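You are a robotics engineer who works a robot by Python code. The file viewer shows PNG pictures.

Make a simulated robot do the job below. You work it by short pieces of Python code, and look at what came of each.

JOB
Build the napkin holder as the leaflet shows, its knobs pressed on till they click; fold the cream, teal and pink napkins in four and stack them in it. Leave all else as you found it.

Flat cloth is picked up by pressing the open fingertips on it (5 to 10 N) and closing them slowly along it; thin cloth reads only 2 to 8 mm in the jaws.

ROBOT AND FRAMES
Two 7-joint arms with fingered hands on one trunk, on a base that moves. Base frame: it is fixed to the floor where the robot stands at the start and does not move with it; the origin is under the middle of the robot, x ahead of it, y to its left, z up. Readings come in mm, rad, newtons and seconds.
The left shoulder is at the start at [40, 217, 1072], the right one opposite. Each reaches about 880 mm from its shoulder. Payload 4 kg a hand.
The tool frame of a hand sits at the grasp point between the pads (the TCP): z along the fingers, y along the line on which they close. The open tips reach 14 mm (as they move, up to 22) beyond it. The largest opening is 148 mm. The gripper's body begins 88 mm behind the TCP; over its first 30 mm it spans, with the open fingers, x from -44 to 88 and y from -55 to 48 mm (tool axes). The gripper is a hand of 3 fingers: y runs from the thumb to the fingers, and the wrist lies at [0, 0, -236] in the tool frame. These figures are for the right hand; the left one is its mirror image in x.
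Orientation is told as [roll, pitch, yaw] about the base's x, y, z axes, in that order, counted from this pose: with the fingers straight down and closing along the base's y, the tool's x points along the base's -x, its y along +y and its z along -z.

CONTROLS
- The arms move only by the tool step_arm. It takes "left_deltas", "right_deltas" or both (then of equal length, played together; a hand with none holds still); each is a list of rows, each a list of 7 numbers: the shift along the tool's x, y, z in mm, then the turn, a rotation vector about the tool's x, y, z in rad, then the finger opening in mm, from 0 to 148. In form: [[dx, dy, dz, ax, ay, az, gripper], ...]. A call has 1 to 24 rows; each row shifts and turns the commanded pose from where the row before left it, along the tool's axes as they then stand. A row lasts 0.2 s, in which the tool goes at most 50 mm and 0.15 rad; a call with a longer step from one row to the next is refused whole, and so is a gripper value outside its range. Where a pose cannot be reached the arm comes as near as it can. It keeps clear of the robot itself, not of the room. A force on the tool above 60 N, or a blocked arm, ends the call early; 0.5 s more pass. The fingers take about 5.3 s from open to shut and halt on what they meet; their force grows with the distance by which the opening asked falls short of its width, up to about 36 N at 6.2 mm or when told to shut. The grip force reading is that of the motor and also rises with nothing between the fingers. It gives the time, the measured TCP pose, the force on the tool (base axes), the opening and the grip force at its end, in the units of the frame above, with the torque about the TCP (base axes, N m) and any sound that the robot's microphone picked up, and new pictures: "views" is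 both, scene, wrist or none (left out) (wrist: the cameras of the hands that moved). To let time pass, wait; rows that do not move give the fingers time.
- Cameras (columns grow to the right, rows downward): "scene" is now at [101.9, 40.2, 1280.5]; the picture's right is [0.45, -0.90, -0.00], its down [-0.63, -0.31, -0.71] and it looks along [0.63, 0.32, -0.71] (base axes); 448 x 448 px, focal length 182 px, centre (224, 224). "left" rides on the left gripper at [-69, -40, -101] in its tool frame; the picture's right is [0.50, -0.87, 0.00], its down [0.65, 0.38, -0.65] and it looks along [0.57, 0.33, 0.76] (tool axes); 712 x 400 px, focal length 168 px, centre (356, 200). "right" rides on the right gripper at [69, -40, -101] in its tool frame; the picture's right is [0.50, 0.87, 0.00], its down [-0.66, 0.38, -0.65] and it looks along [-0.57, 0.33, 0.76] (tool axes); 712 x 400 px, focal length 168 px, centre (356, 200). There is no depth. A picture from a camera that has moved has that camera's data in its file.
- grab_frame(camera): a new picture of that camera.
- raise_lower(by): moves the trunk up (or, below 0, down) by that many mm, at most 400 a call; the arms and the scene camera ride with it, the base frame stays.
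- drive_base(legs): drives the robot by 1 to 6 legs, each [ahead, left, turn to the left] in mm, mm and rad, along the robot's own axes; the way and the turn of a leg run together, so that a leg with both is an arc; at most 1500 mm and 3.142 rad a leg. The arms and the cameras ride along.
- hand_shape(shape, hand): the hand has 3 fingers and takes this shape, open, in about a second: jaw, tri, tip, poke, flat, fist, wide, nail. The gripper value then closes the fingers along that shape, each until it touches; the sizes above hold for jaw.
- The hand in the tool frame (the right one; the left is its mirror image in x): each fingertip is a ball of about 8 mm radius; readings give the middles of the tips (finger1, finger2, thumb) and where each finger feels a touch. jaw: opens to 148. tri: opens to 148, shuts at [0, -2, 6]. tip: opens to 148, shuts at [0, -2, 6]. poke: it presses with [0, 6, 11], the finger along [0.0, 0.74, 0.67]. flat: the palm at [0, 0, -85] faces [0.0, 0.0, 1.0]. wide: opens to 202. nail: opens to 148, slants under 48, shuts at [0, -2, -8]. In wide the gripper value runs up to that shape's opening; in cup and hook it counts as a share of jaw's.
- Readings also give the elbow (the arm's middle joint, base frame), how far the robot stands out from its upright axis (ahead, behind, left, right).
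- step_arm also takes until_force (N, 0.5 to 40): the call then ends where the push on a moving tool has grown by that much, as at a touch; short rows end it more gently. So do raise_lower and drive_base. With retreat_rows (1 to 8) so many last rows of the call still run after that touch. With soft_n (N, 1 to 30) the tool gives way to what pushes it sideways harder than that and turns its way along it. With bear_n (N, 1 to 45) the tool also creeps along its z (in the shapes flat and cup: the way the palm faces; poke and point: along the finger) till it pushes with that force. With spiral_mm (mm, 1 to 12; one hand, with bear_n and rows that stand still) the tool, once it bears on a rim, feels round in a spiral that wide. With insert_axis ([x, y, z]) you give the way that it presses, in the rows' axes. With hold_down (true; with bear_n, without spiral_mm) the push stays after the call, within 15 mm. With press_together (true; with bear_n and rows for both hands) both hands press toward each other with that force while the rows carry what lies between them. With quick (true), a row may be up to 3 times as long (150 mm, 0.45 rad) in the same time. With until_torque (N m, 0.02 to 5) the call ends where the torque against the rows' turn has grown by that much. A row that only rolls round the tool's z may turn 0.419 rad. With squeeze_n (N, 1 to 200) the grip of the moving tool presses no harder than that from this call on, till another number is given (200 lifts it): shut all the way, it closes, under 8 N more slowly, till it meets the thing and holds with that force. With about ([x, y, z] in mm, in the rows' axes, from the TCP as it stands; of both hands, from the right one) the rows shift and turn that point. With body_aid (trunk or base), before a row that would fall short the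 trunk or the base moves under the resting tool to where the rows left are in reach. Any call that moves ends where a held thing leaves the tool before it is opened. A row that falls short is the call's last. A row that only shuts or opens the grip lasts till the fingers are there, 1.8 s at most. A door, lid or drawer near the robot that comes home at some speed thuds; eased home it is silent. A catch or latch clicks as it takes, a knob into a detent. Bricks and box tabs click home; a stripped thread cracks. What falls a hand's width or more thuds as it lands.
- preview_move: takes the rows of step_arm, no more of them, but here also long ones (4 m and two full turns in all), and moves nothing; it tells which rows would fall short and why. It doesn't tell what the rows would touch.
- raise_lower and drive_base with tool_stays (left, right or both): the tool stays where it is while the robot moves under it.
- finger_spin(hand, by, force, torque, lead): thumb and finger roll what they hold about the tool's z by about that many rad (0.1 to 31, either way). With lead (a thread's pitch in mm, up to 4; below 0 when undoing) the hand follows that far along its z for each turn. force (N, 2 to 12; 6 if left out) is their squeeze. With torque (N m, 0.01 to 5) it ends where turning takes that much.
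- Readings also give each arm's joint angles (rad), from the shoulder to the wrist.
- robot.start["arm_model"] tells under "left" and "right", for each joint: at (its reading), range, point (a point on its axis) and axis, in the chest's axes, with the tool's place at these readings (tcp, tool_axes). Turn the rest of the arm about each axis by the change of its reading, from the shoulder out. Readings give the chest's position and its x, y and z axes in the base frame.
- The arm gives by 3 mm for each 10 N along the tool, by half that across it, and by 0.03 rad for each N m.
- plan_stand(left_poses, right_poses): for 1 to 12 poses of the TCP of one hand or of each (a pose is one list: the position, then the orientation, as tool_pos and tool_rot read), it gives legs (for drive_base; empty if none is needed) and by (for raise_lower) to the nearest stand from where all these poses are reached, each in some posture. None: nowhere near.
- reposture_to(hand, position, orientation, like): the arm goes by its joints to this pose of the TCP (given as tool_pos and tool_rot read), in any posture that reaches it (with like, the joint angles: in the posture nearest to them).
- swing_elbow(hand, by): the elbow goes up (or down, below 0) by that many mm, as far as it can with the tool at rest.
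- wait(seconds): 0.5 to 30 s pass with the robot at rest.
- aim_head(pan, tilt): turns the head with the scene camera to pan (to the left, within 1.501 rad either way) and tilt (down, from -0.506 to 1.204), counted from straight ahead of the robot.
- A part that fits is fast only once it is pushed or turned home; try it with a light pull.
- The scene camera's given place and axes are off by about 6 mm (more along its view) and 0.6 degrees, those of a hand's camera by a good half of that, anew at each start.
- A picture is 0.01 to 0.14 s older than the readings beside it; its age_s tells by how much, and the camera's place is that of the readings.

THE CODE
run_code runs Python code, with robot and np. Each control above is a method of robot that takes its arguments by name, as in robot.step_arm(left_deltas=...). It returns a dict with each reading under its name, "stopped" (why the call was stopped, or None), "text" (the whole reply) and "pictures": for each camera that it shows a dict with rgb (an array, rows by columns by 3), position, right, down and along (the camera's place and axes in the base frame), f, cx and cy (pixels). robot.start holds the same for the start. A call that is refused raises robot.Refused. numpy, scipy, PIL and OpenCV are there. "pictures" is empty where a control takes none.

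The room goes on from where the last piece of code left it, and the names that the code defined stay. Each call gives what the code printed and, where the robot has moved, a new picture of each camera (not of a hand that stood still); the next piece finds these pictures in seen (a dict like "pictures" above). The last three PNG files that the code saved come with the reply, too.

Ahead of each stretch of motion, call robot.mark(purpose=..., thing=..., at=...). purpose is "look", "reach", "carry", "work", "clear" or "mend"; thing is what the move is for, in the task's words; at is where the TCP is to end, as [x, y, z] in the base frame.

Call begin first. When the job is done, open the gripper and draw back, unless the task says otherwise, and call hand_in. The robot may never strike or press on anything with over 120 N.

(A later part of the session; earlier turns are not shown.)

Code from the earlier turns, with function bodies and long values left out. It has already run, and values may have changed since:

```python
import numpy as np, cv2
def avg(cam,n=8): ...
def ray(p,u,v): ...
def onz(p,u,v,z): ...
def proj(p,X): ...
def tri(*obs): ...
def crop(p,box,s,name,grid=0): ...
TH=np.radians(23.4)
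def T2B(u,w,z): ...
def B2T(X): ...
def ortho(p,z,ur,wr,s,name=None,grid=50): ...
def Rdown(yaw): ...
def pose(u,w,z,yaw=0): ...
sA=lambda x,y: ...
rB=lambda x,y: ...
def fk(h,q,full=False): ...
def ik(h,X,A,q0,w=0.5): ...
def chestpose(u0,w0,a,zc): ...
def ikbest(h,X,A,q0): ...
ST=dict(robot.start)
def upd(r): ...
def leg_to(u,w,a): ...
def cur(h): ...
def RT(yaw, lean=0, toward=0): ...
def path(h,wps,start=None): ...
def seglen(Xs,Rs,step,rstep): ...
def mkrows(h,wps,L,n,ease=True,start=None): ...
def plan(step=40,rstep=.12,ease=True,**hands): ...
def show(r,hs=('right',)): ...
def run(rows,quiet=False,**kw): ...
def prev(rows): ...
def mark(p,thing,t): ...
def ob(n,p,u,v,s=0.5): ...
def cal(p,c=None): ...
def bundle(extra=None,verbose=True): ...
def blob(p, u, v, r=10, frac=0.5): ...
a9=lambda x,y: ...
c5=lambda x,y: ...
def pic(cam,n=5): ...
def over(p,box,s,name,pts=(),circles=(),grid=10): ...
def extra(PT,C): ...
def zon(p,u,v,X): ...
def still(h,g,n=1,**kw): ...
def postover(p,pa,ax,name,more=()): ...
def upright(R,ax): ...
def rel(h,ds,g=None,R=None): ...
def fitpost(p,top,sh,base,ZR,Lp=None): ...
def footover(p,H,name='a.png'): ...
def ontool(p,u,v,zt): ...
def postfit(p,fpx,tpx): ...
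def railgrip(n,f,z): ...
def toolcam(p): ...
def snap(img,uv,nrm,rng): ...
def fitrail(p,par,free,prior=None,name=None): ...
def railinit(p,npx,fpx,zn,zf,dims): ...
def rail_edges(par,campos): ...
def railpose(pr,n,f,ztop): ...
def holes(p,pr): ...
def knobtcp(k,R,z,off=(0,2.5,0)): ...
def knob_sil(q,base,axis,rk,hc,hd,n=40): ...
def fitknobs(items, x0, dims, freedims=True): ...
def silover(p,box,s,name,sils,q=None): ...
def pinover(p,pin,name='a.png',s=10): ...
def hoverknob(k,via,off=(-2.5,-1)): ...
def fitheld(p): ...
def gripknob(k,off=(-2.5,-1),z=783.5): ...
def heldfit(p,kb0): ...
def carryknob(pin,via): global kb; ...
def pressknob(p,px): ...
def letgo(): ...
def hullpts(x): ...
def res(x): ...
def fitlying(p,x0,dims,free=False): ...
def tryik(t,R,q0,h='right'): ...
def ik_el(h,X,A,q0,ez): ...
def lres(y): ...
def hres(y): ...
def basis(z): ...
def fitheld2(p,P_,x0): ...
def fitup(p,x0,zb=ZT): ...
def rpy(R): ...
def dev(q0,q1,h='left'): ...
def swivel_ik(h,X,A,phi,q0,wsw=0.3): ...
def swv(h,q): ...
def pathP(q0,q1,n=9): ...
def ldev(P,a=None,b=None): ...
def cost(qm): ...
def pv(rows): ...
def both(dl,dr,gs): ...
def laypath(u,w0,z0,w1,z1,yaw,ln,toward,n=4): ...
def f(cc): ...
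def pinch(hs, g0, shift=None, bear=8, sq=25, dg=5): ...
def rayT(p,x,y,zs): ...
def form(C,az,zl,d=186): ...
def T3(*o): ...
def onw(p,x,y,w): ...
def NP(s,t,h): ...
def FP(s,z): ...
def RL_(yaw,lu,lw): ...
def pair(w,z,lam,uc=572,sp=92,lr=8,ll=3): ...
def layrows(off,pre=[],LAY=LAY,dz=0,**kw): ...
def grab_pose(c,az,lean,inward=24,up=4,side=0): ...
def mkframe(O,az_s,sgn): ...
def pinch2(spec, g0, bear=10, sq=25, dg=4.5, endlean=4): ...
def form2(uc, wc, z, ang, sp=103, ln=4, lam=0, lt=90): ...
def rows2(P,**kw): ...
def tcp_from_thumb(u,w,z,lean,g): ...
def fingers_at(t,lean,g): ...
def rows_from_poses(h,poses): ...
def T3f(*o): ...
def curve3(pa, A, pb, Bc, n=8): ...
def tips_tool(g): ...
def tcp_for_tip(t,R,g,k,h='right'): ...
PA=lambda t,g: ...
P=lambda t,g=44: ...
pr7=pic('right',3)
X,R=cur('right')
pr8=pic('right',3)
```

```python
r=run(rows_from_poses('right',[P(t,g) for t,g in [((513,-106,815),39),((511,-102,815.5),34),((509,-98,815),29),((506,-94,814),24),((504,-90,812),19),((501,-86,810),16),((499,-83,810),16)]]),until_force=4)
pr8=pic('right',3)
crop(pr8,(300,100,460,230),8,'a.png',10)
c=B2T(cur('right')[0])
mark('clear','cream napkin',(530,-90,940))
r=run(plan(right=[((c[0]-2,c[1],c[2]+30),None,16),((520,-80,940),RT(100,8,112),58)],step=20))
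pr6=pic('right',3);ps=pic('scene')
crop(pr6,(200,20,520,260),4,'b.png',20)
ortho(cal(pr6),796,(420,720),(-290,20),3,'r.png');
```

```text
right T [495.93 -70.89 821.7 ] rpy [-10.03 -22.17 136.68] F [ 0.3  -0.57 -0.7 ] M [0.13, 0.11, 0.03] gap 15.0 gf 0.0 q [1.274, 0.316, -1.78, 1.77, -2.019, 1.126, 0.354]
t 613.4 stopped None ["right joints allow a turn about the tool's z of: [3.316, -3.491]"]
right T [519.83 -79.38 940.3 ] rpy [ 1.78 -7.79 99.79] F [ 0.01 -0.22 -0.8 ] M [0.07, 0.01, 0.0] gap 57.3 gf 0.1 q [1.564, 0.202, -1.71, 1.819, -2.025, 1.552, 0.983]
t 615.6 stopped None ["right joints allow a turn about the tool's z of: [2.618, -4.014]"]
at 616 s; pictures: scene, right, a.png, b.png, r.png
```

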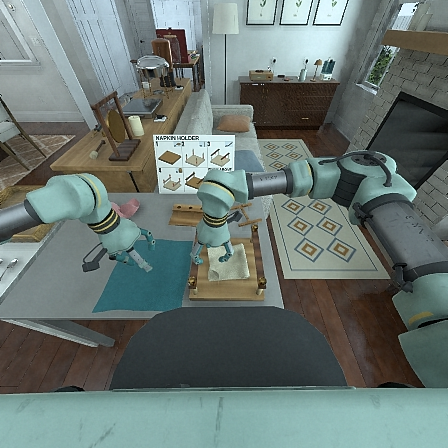

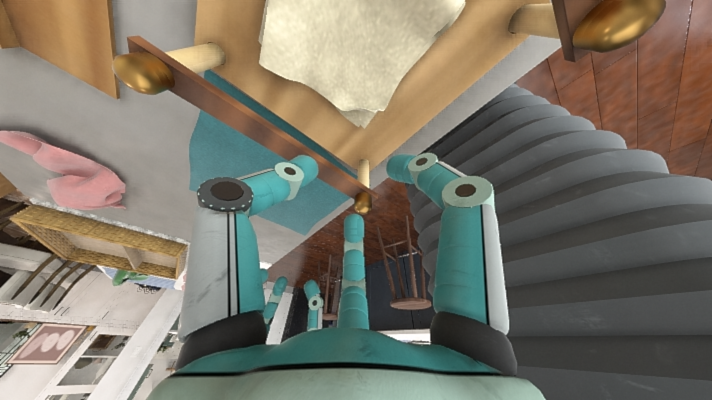

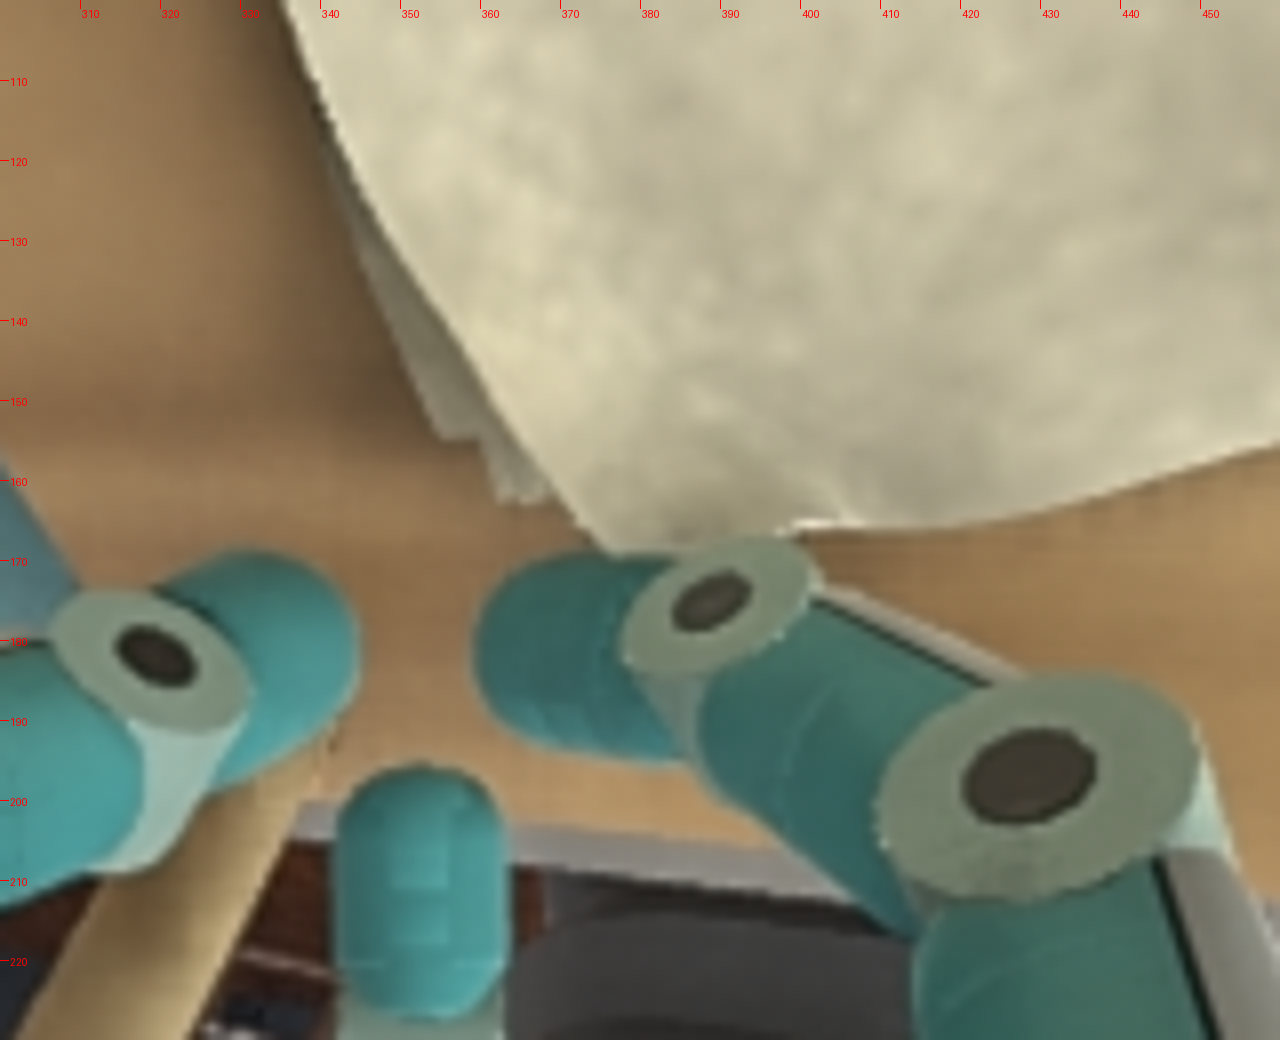

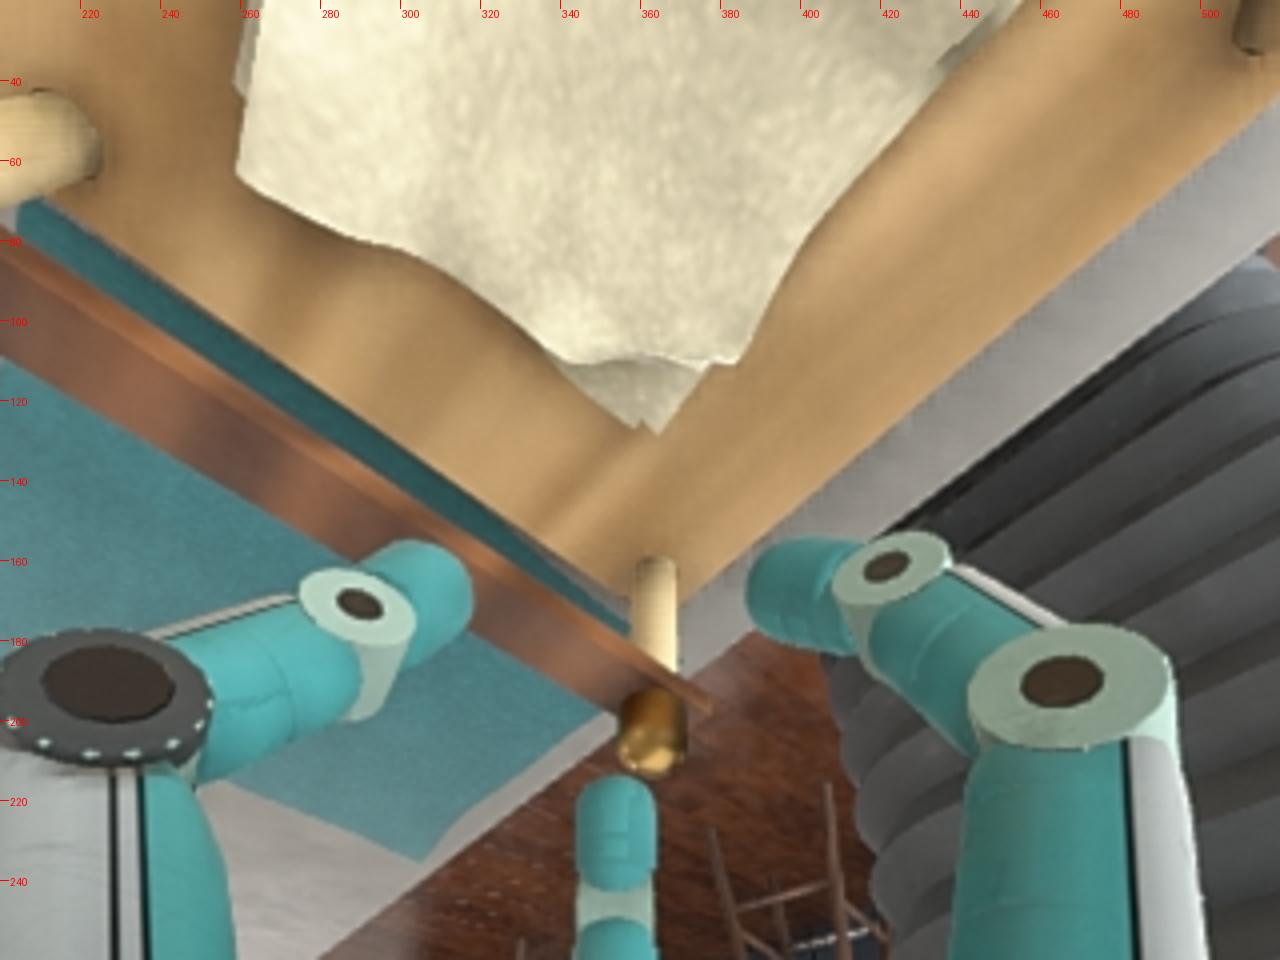

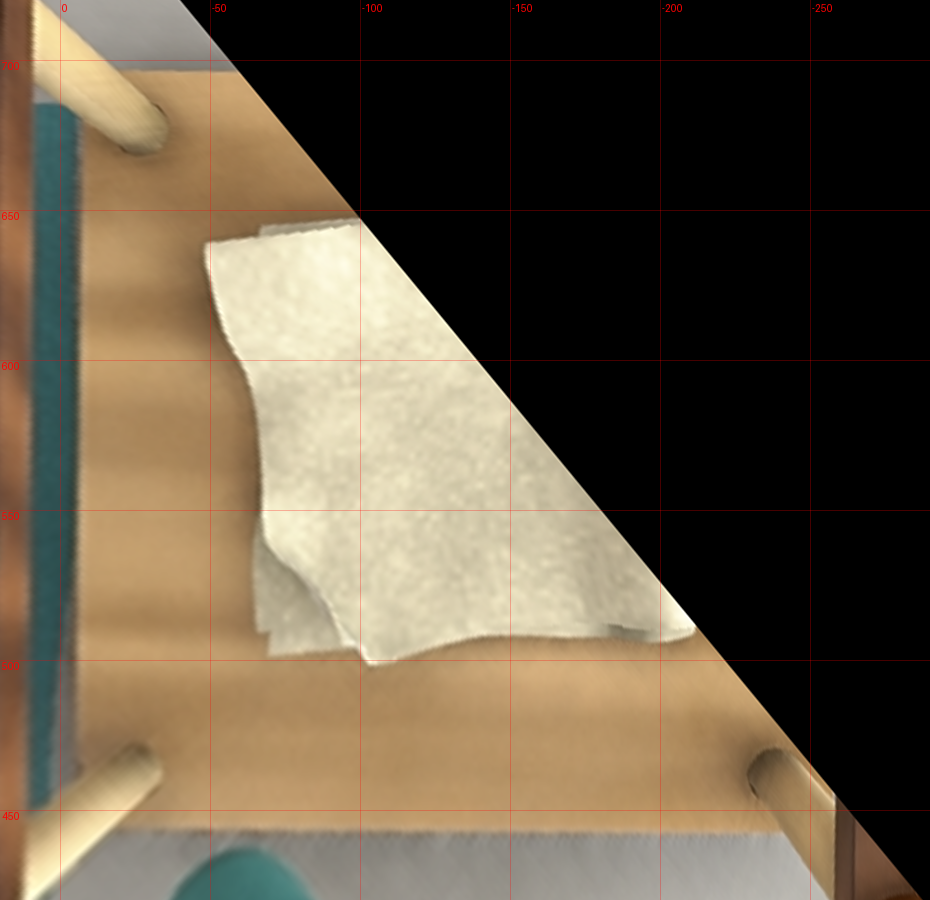

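```python
crop(ps,(195,240,260,295),14,'s.png',5)
pl=pic('left');crop(pl,(240,110,340,210),9,'l.png',10)
crop(pr6,(320,90,400,140),12,'b.png',5)
```

```text
at 616 s; pictures: s.png, l.png, b.png
```

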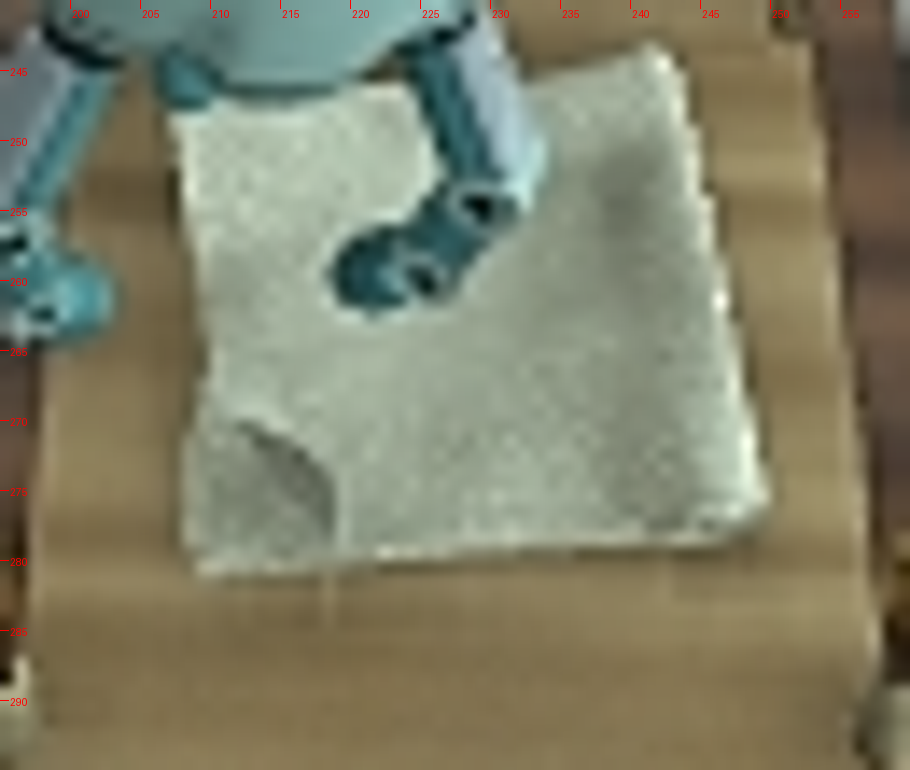

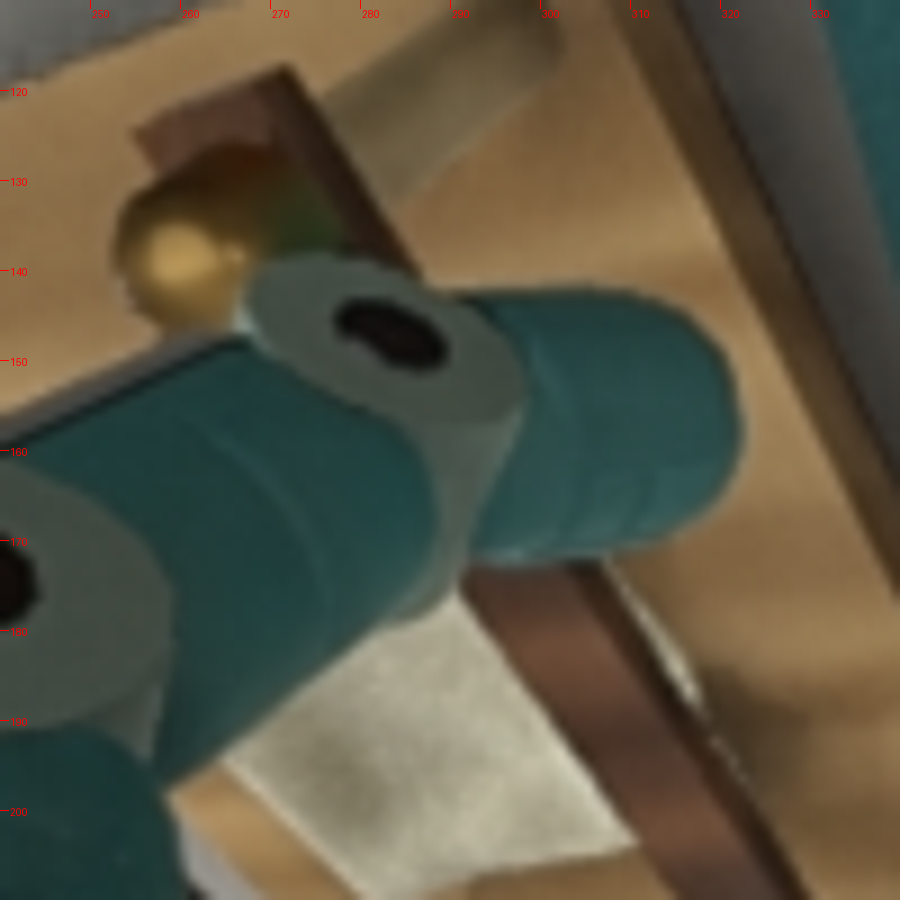

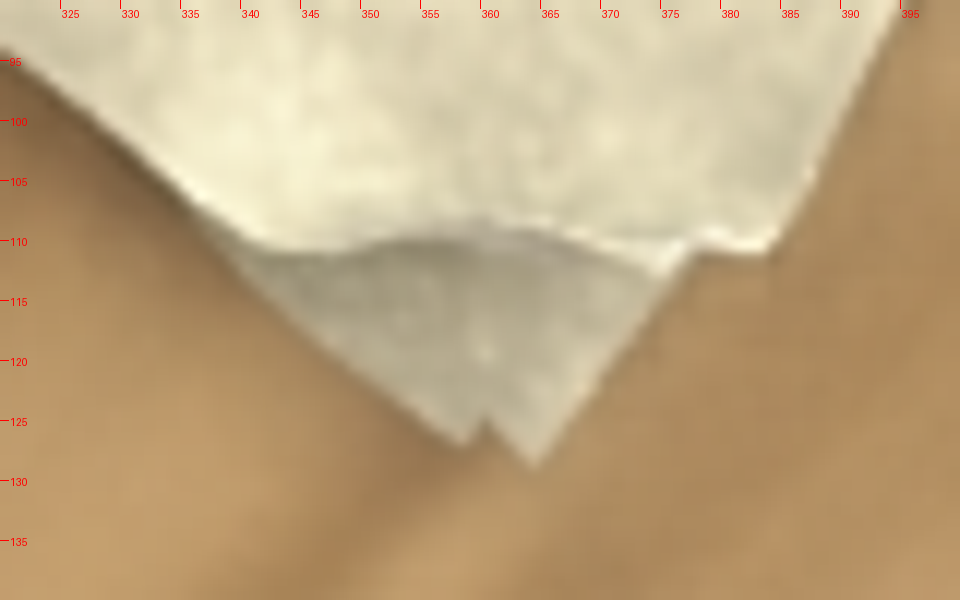

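```python
print(T3f((pr6,375,112),(ps,217.5,273)))
Rk=RT(135,28,105)
P=lambda t,g=12:(tcp_for_tip(t,Rk,g,0),Rk,float(g))
print(P((506,-85,797))[0],[ (np.array(P((506,-85,797))[0])+B2T(Rk@v)).round() for v in tips_tool(12)])
mark('mend','cream napkin',P((506,-85,797))[0])
rows=plan(right=[((535,-118,880),RT(125,20,108),12),P((541,-132,835)),P((538,-128,814))],step=20);print(len(rows['right_deltas']))
r=run(rows,quiet=True)
r=run(plan(right=[P((524,-109,810)),P((513,-95,807)),P((507,-87,803)),P((506,-86,795.5))],step=6,ease=False),until_force=4)
pr8=pic('right',3)
crop(pr8,(300,100,460,230),8,'a.png',10)
```

```text
(array([ 515. , -100.9,  825.3]), [1.6, 1.6])
(np.float64(503.4855747265815), np.float64(-75.74128590183082), np.float64(808.8966470857382)) [array([506., -85., 797.]), array([489., -70., 807.]), array([513., -64., 807.])]
8
right T [503.77 -76.46 808.9 ] rpy [-15.18 -23.89 138.4 ] F [ 0.47 -0.42  0.3 ] M [0.06, 0.08, 0.05] gap 12.2 gf 0.1 q [1.197, 0.375, -1.733, 1.768, -2.058, 1.058, 0.305]
t 620.6 stopped None ["right joints allow a turn about the tool's z of: [3.316, -3.491]"]
at 621 s; pictures: scene, right, a.png
```

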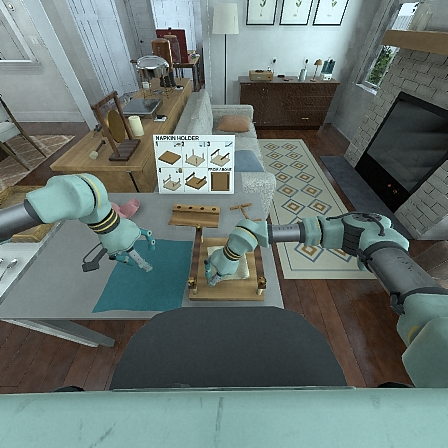

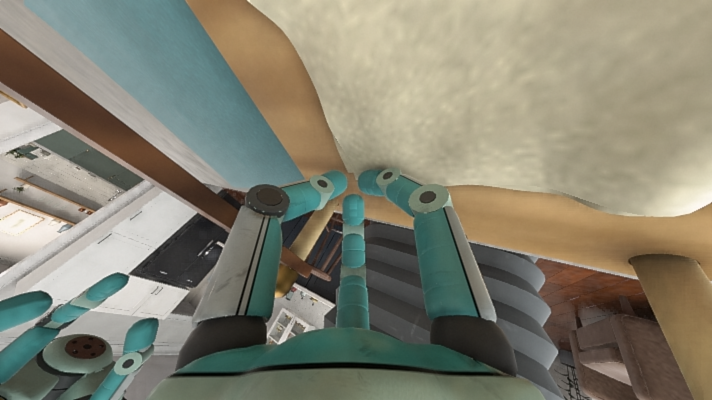

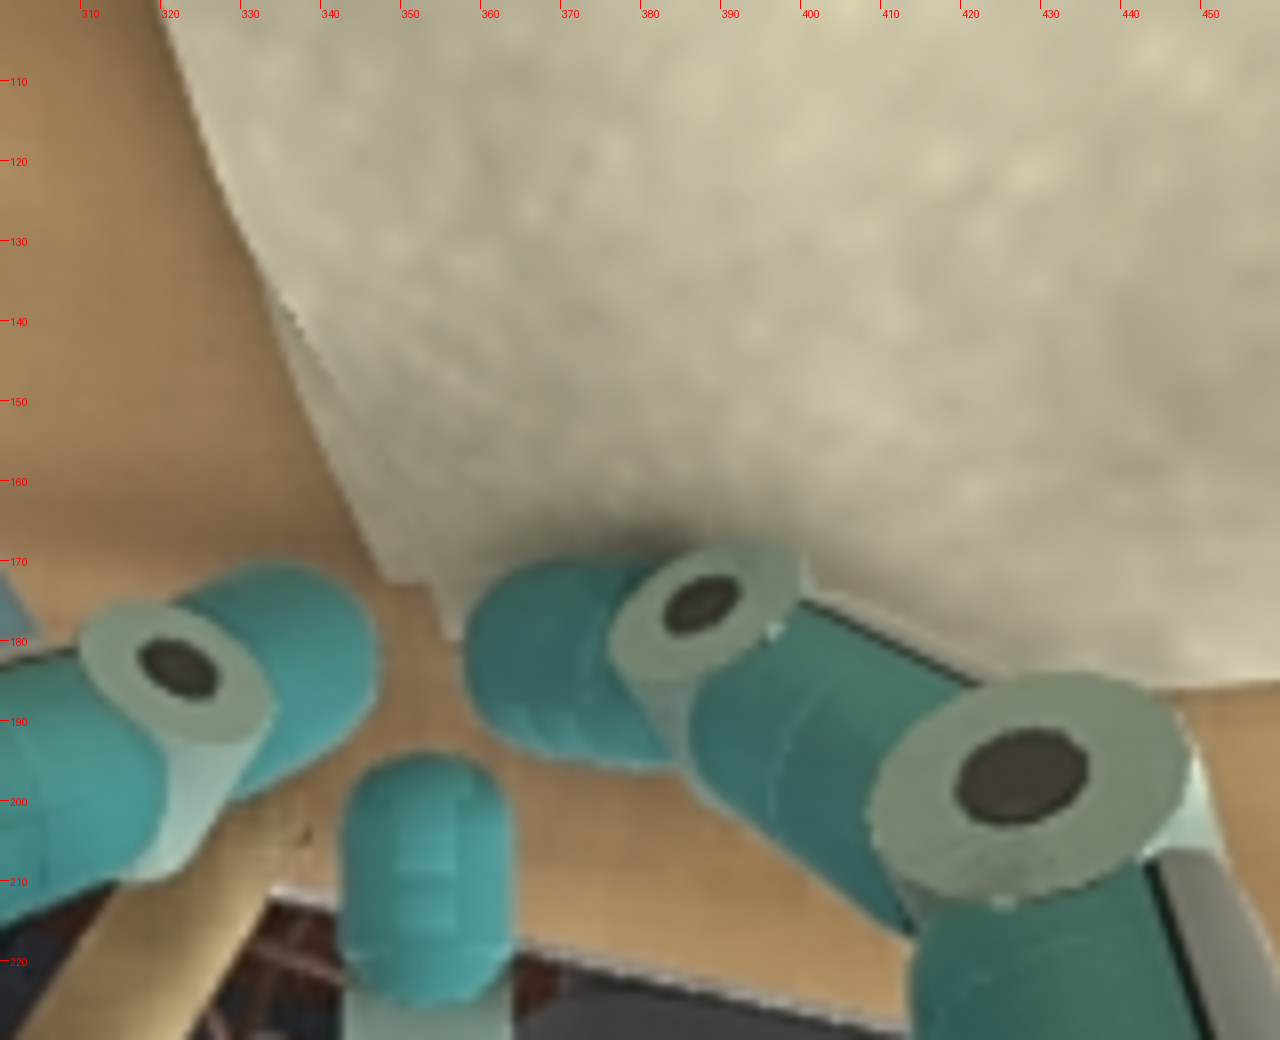

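```python
r=run(rows_from_poses('right',[P((506,-86,794))]*6),quiet=True);print(ST['right_contact_force'])
c=B2T(cur('right')[0])
mark('clear','cream napkin',(580,-70,960))
r=run(plan(right=[((c[0]+2,c[1]-8,c[2]+35),None,12),((530,-95,900),RT(118,14,105),58),((590,-80,965),RT(92,0,0),58)],step=28))
pr6=pic('right',3);ps=pic('scene')
crop(pr6,(200,20,520,260),4,'b.png',20)
ortho(cal(pr6),796,(420,720),(-290,20),3,'r.png');
ortho(cal(ps),760,(360,760),(-40,380),2.5,'s.png');print(ST['stands out'],ST['robot x, y, heading'],ST['chest position'])
```

```text
[0.8, -0.3, 4.7]
right T [589.79 -79.36 963.  ] rpy [ 0.4   0.11 91.82] F [-0.04 -0.85  0.4 ] M [0.14, 0.04, -0.01] gap 57.6 gf 0.1 q [1.653, 0.091, -1.756, 1.517, -1.983, 1.677, 0.873]
t 624.4 stopped None ["right joints allow a turn about the tool's z of: [2.618, -3.84]"]
[560.0, 280.0, 590.0, 280.0] [147.7, -74.7, 0.408] [153.1, -70.3, 1221.2]
at 624 s; pictures: scene, right, b.png, r.png, s.png
```

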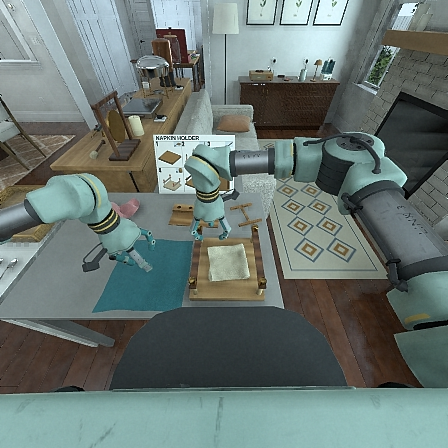

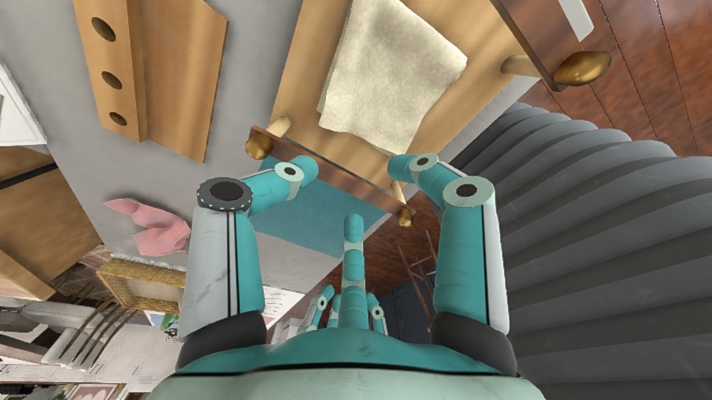

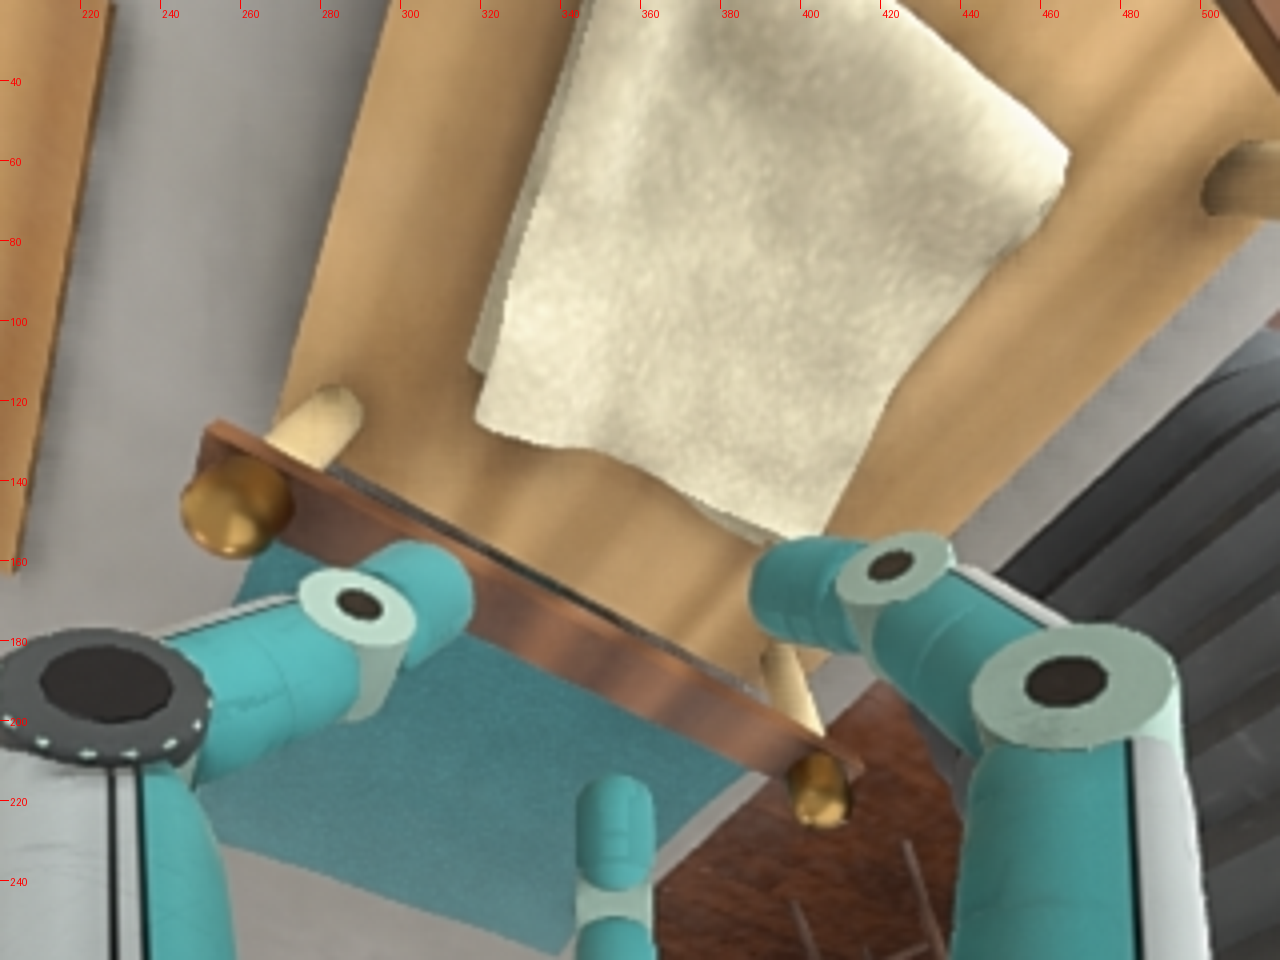

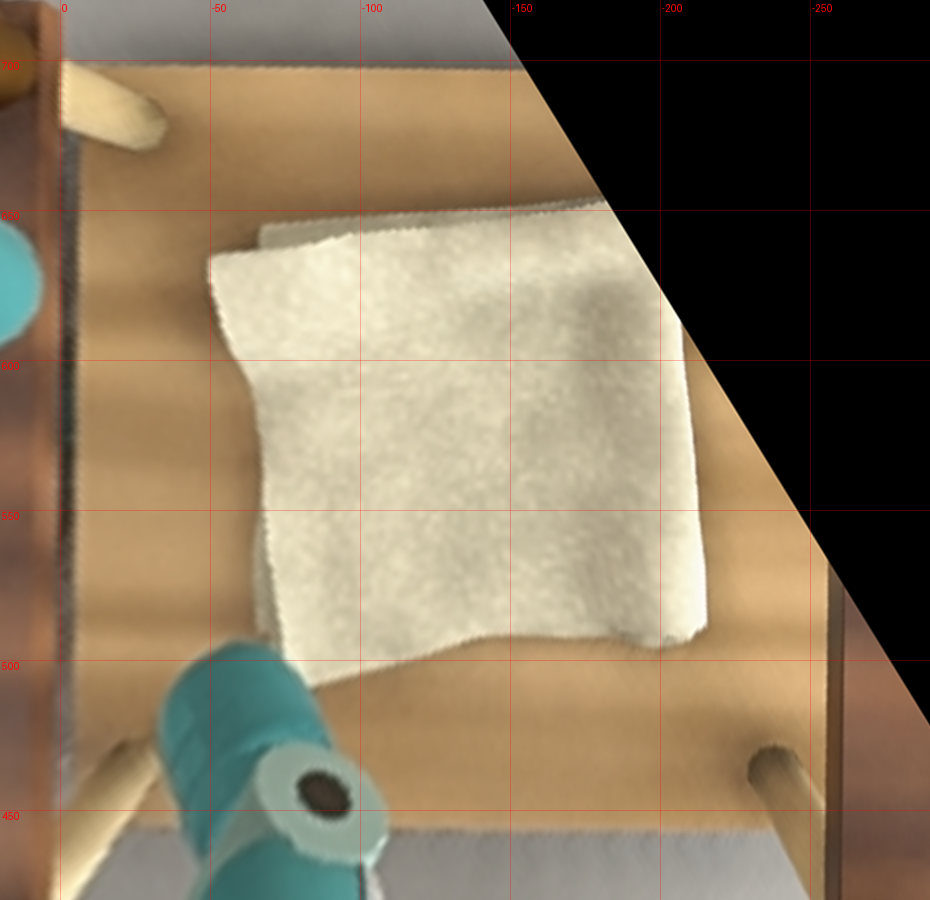

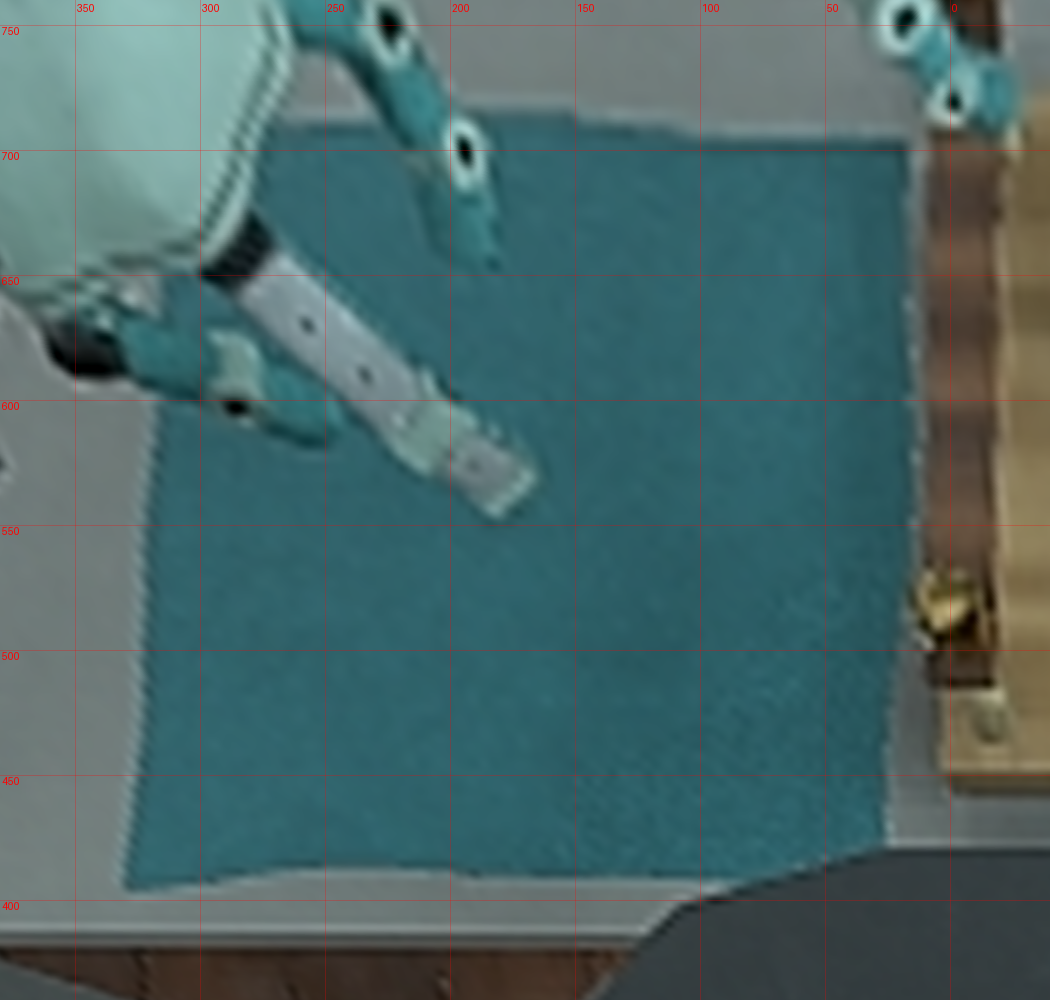

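```python
mark('reach','teal napkin',(590,215,963))
r=upd(robot.drive_base(legs=[leg_to(105,170,0)]));print(r['stopped'],B2T(np.r_[ST['robot x, y, heading'][:2],0]),ST['robot x, y, heading'][2]-TH)
for h in ['left','right']: print(h,B2T(cur(h)[0]),ST[h+'_joint angles'])
ps=pic('scene');pl=pic('left');pr=pic('right')
ortho(cal(ps),760.5,(360,760),(-40,380),2.5,'s.png');ortho(cal(pl),760.5,(360,760),(-40,380),2.5,'l.png');ortho(cal(pr),760.5,(360,760),(-40,380),2.5,'r.png');
```

```text
None [105.76 169.87   0.  ] 0.0035929550333269056
left [488.73 411.01 965.1 ] [1.222, 1.061, -1.213, 2.225, 2.14, -1.847, 0.316]
right [587.69 220.21 962.8 ] [1.653, 0.091, -1.756, 1.518, -1.984, 1.676, 0.874]
at 627 s; pictures: scene, right, left, s.png, l.png, r.png
```

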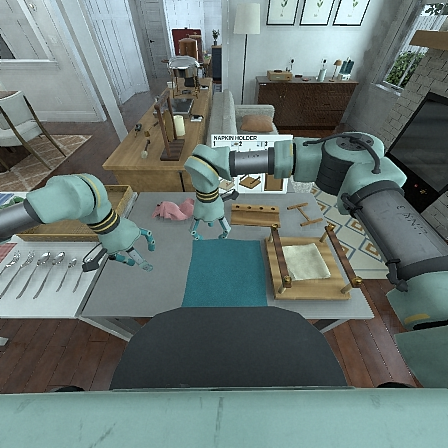

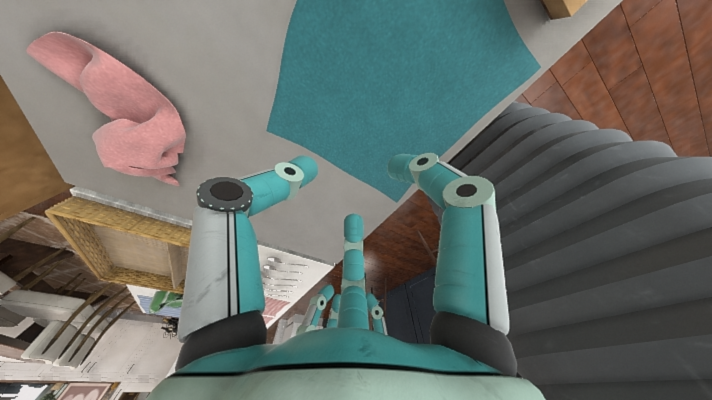

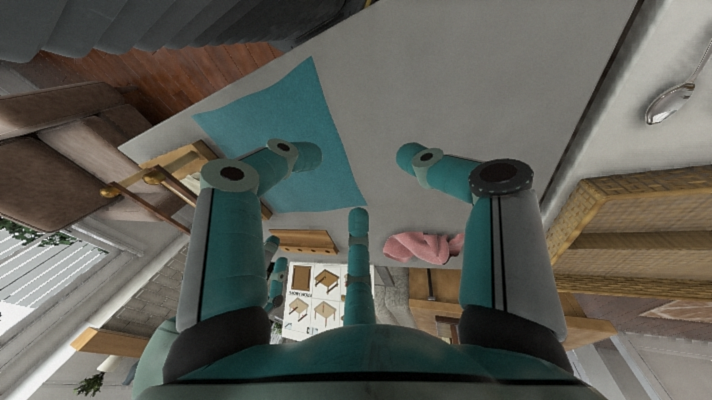

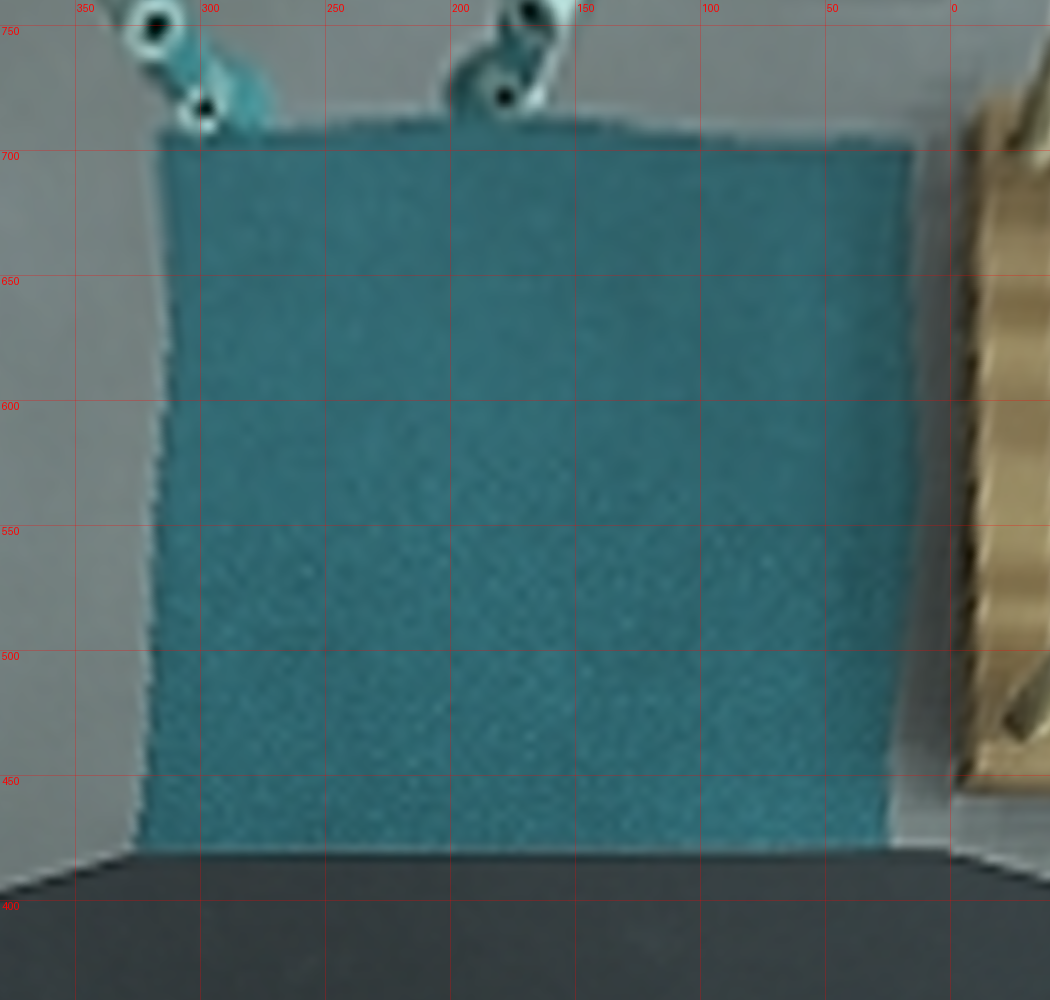

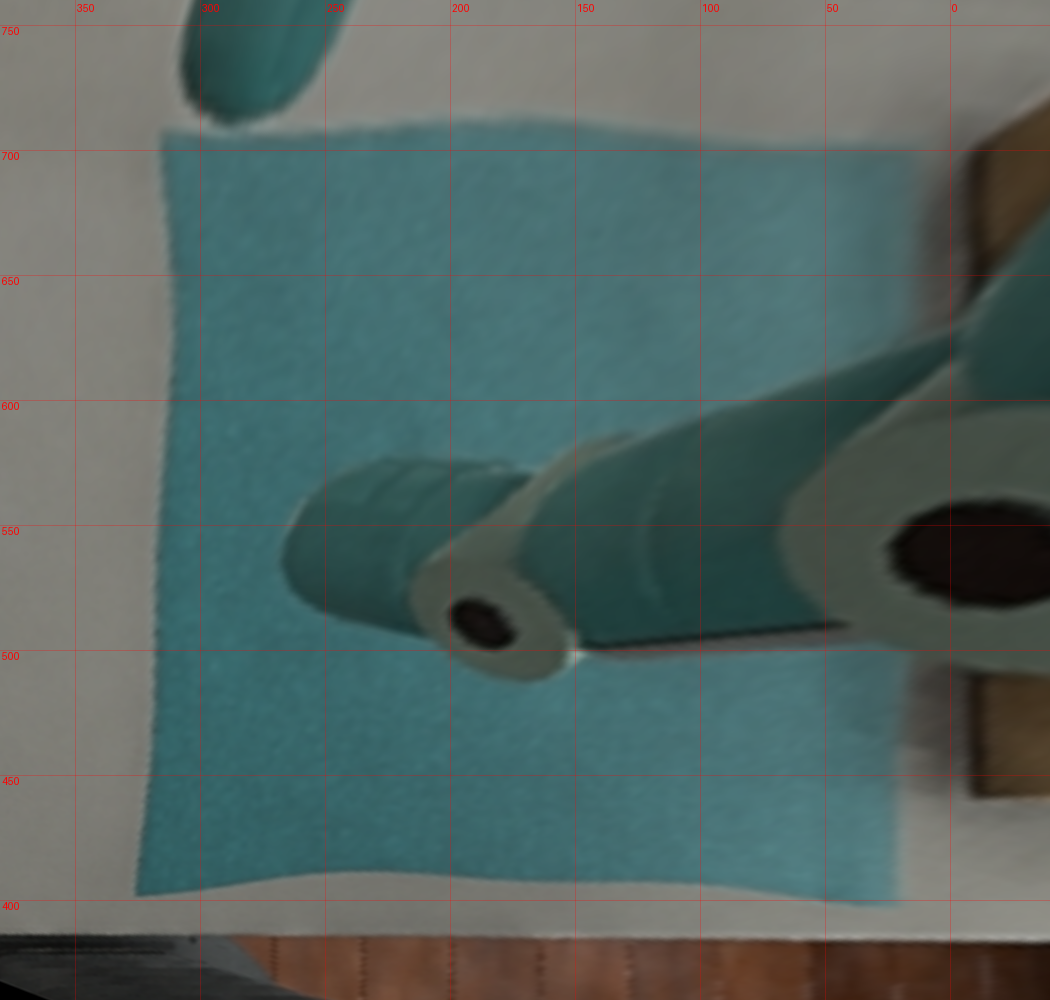

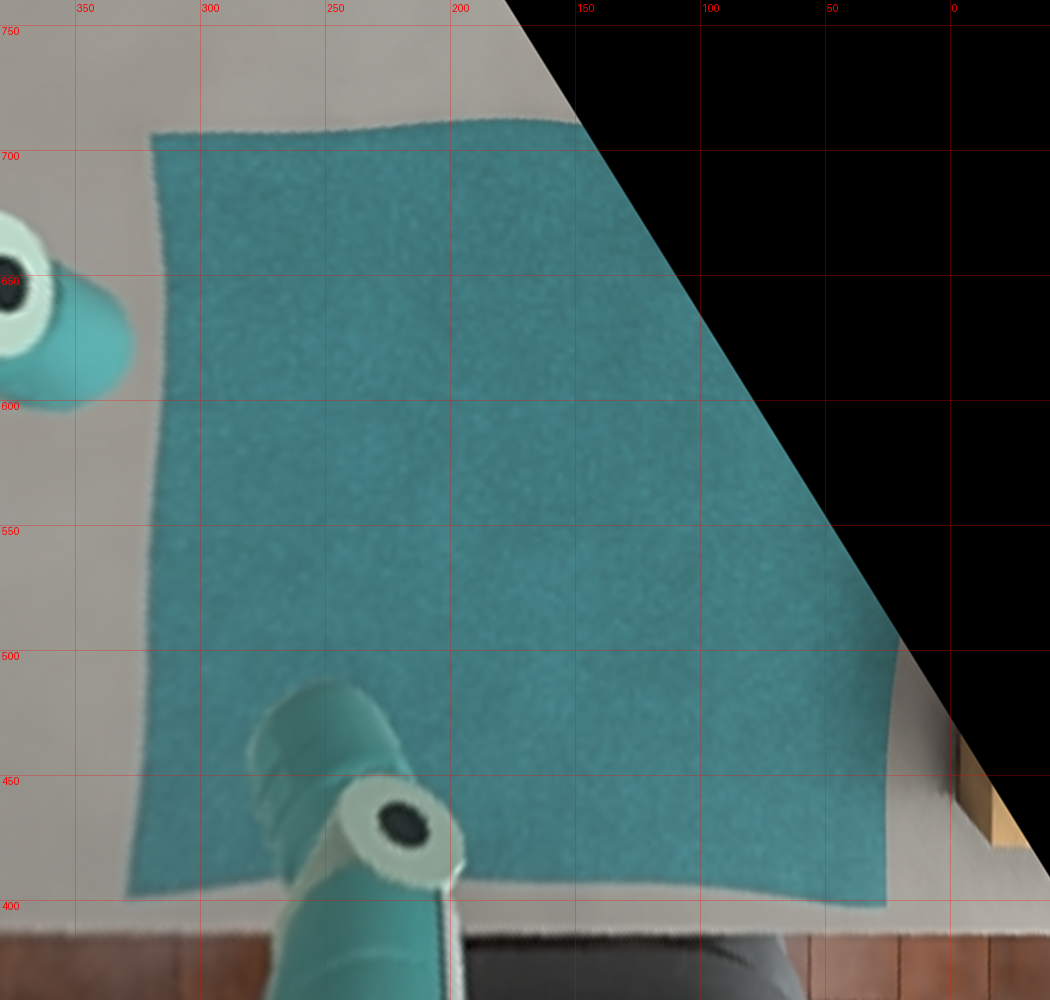

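```python
rows=plan(right=[((660,188,900),RT(89),60),((706,167,830),RT(88.3),60),((709,166,795),RT(88.3),60)],
          left=[((455,285,905),RT(235,5,270),60),((414,182,835),RT(266),60),((411,175,795),RT(268.3),60)],step=32)
print(len(rows['left_deltas']));pv(rows)
```

```text
13
every row is in reach
at 627 s; pictures: scene
```

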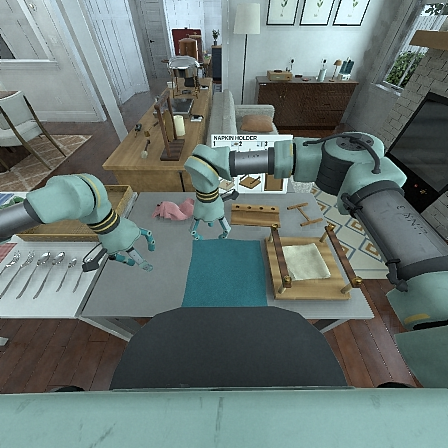

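```python
mark('reach','teal napkin',(709,166,775))
r=run(rows)
pl=pic('left');pr=pic('right')
ortho(cal(pl),760.5,(360,760),(-40,380),2.5,'l.png');ortho(cal(pr),760.5,(360,760),(-40,380),2.5,'r.png');
```

```text
right T [708.75 165.32 795.3 ] rpy [ 0.11  0.11 88.5 ] F [0.13 0.05 0.3 ] M [0.01, 0.01, 0.0] gap 59.2 gf 0.0 q [1.332, -0.052, -1.84, 0.7, -1.951, 1.449, 0.393]
left T [410.24 173.98 795.  ] rpy [ -0.17   0.29 -91.81] F [ 0.23 -1.73  1.2 ] M [0.25, 0.14, 0.01] gap 58.6 gf 0.1 q [1.147, 0.229, -1.798, 2.073, 1.628, -1.826, 2.449]
t 630.8 stopped None ["left joints allow a turn about the tool's z of: [5.411, -0.524]", "right joints allow a turn about the tool's z of: [2.793, -3.316]"]
at 631 s; pictures: scene, right, left, l.png, r.png
```

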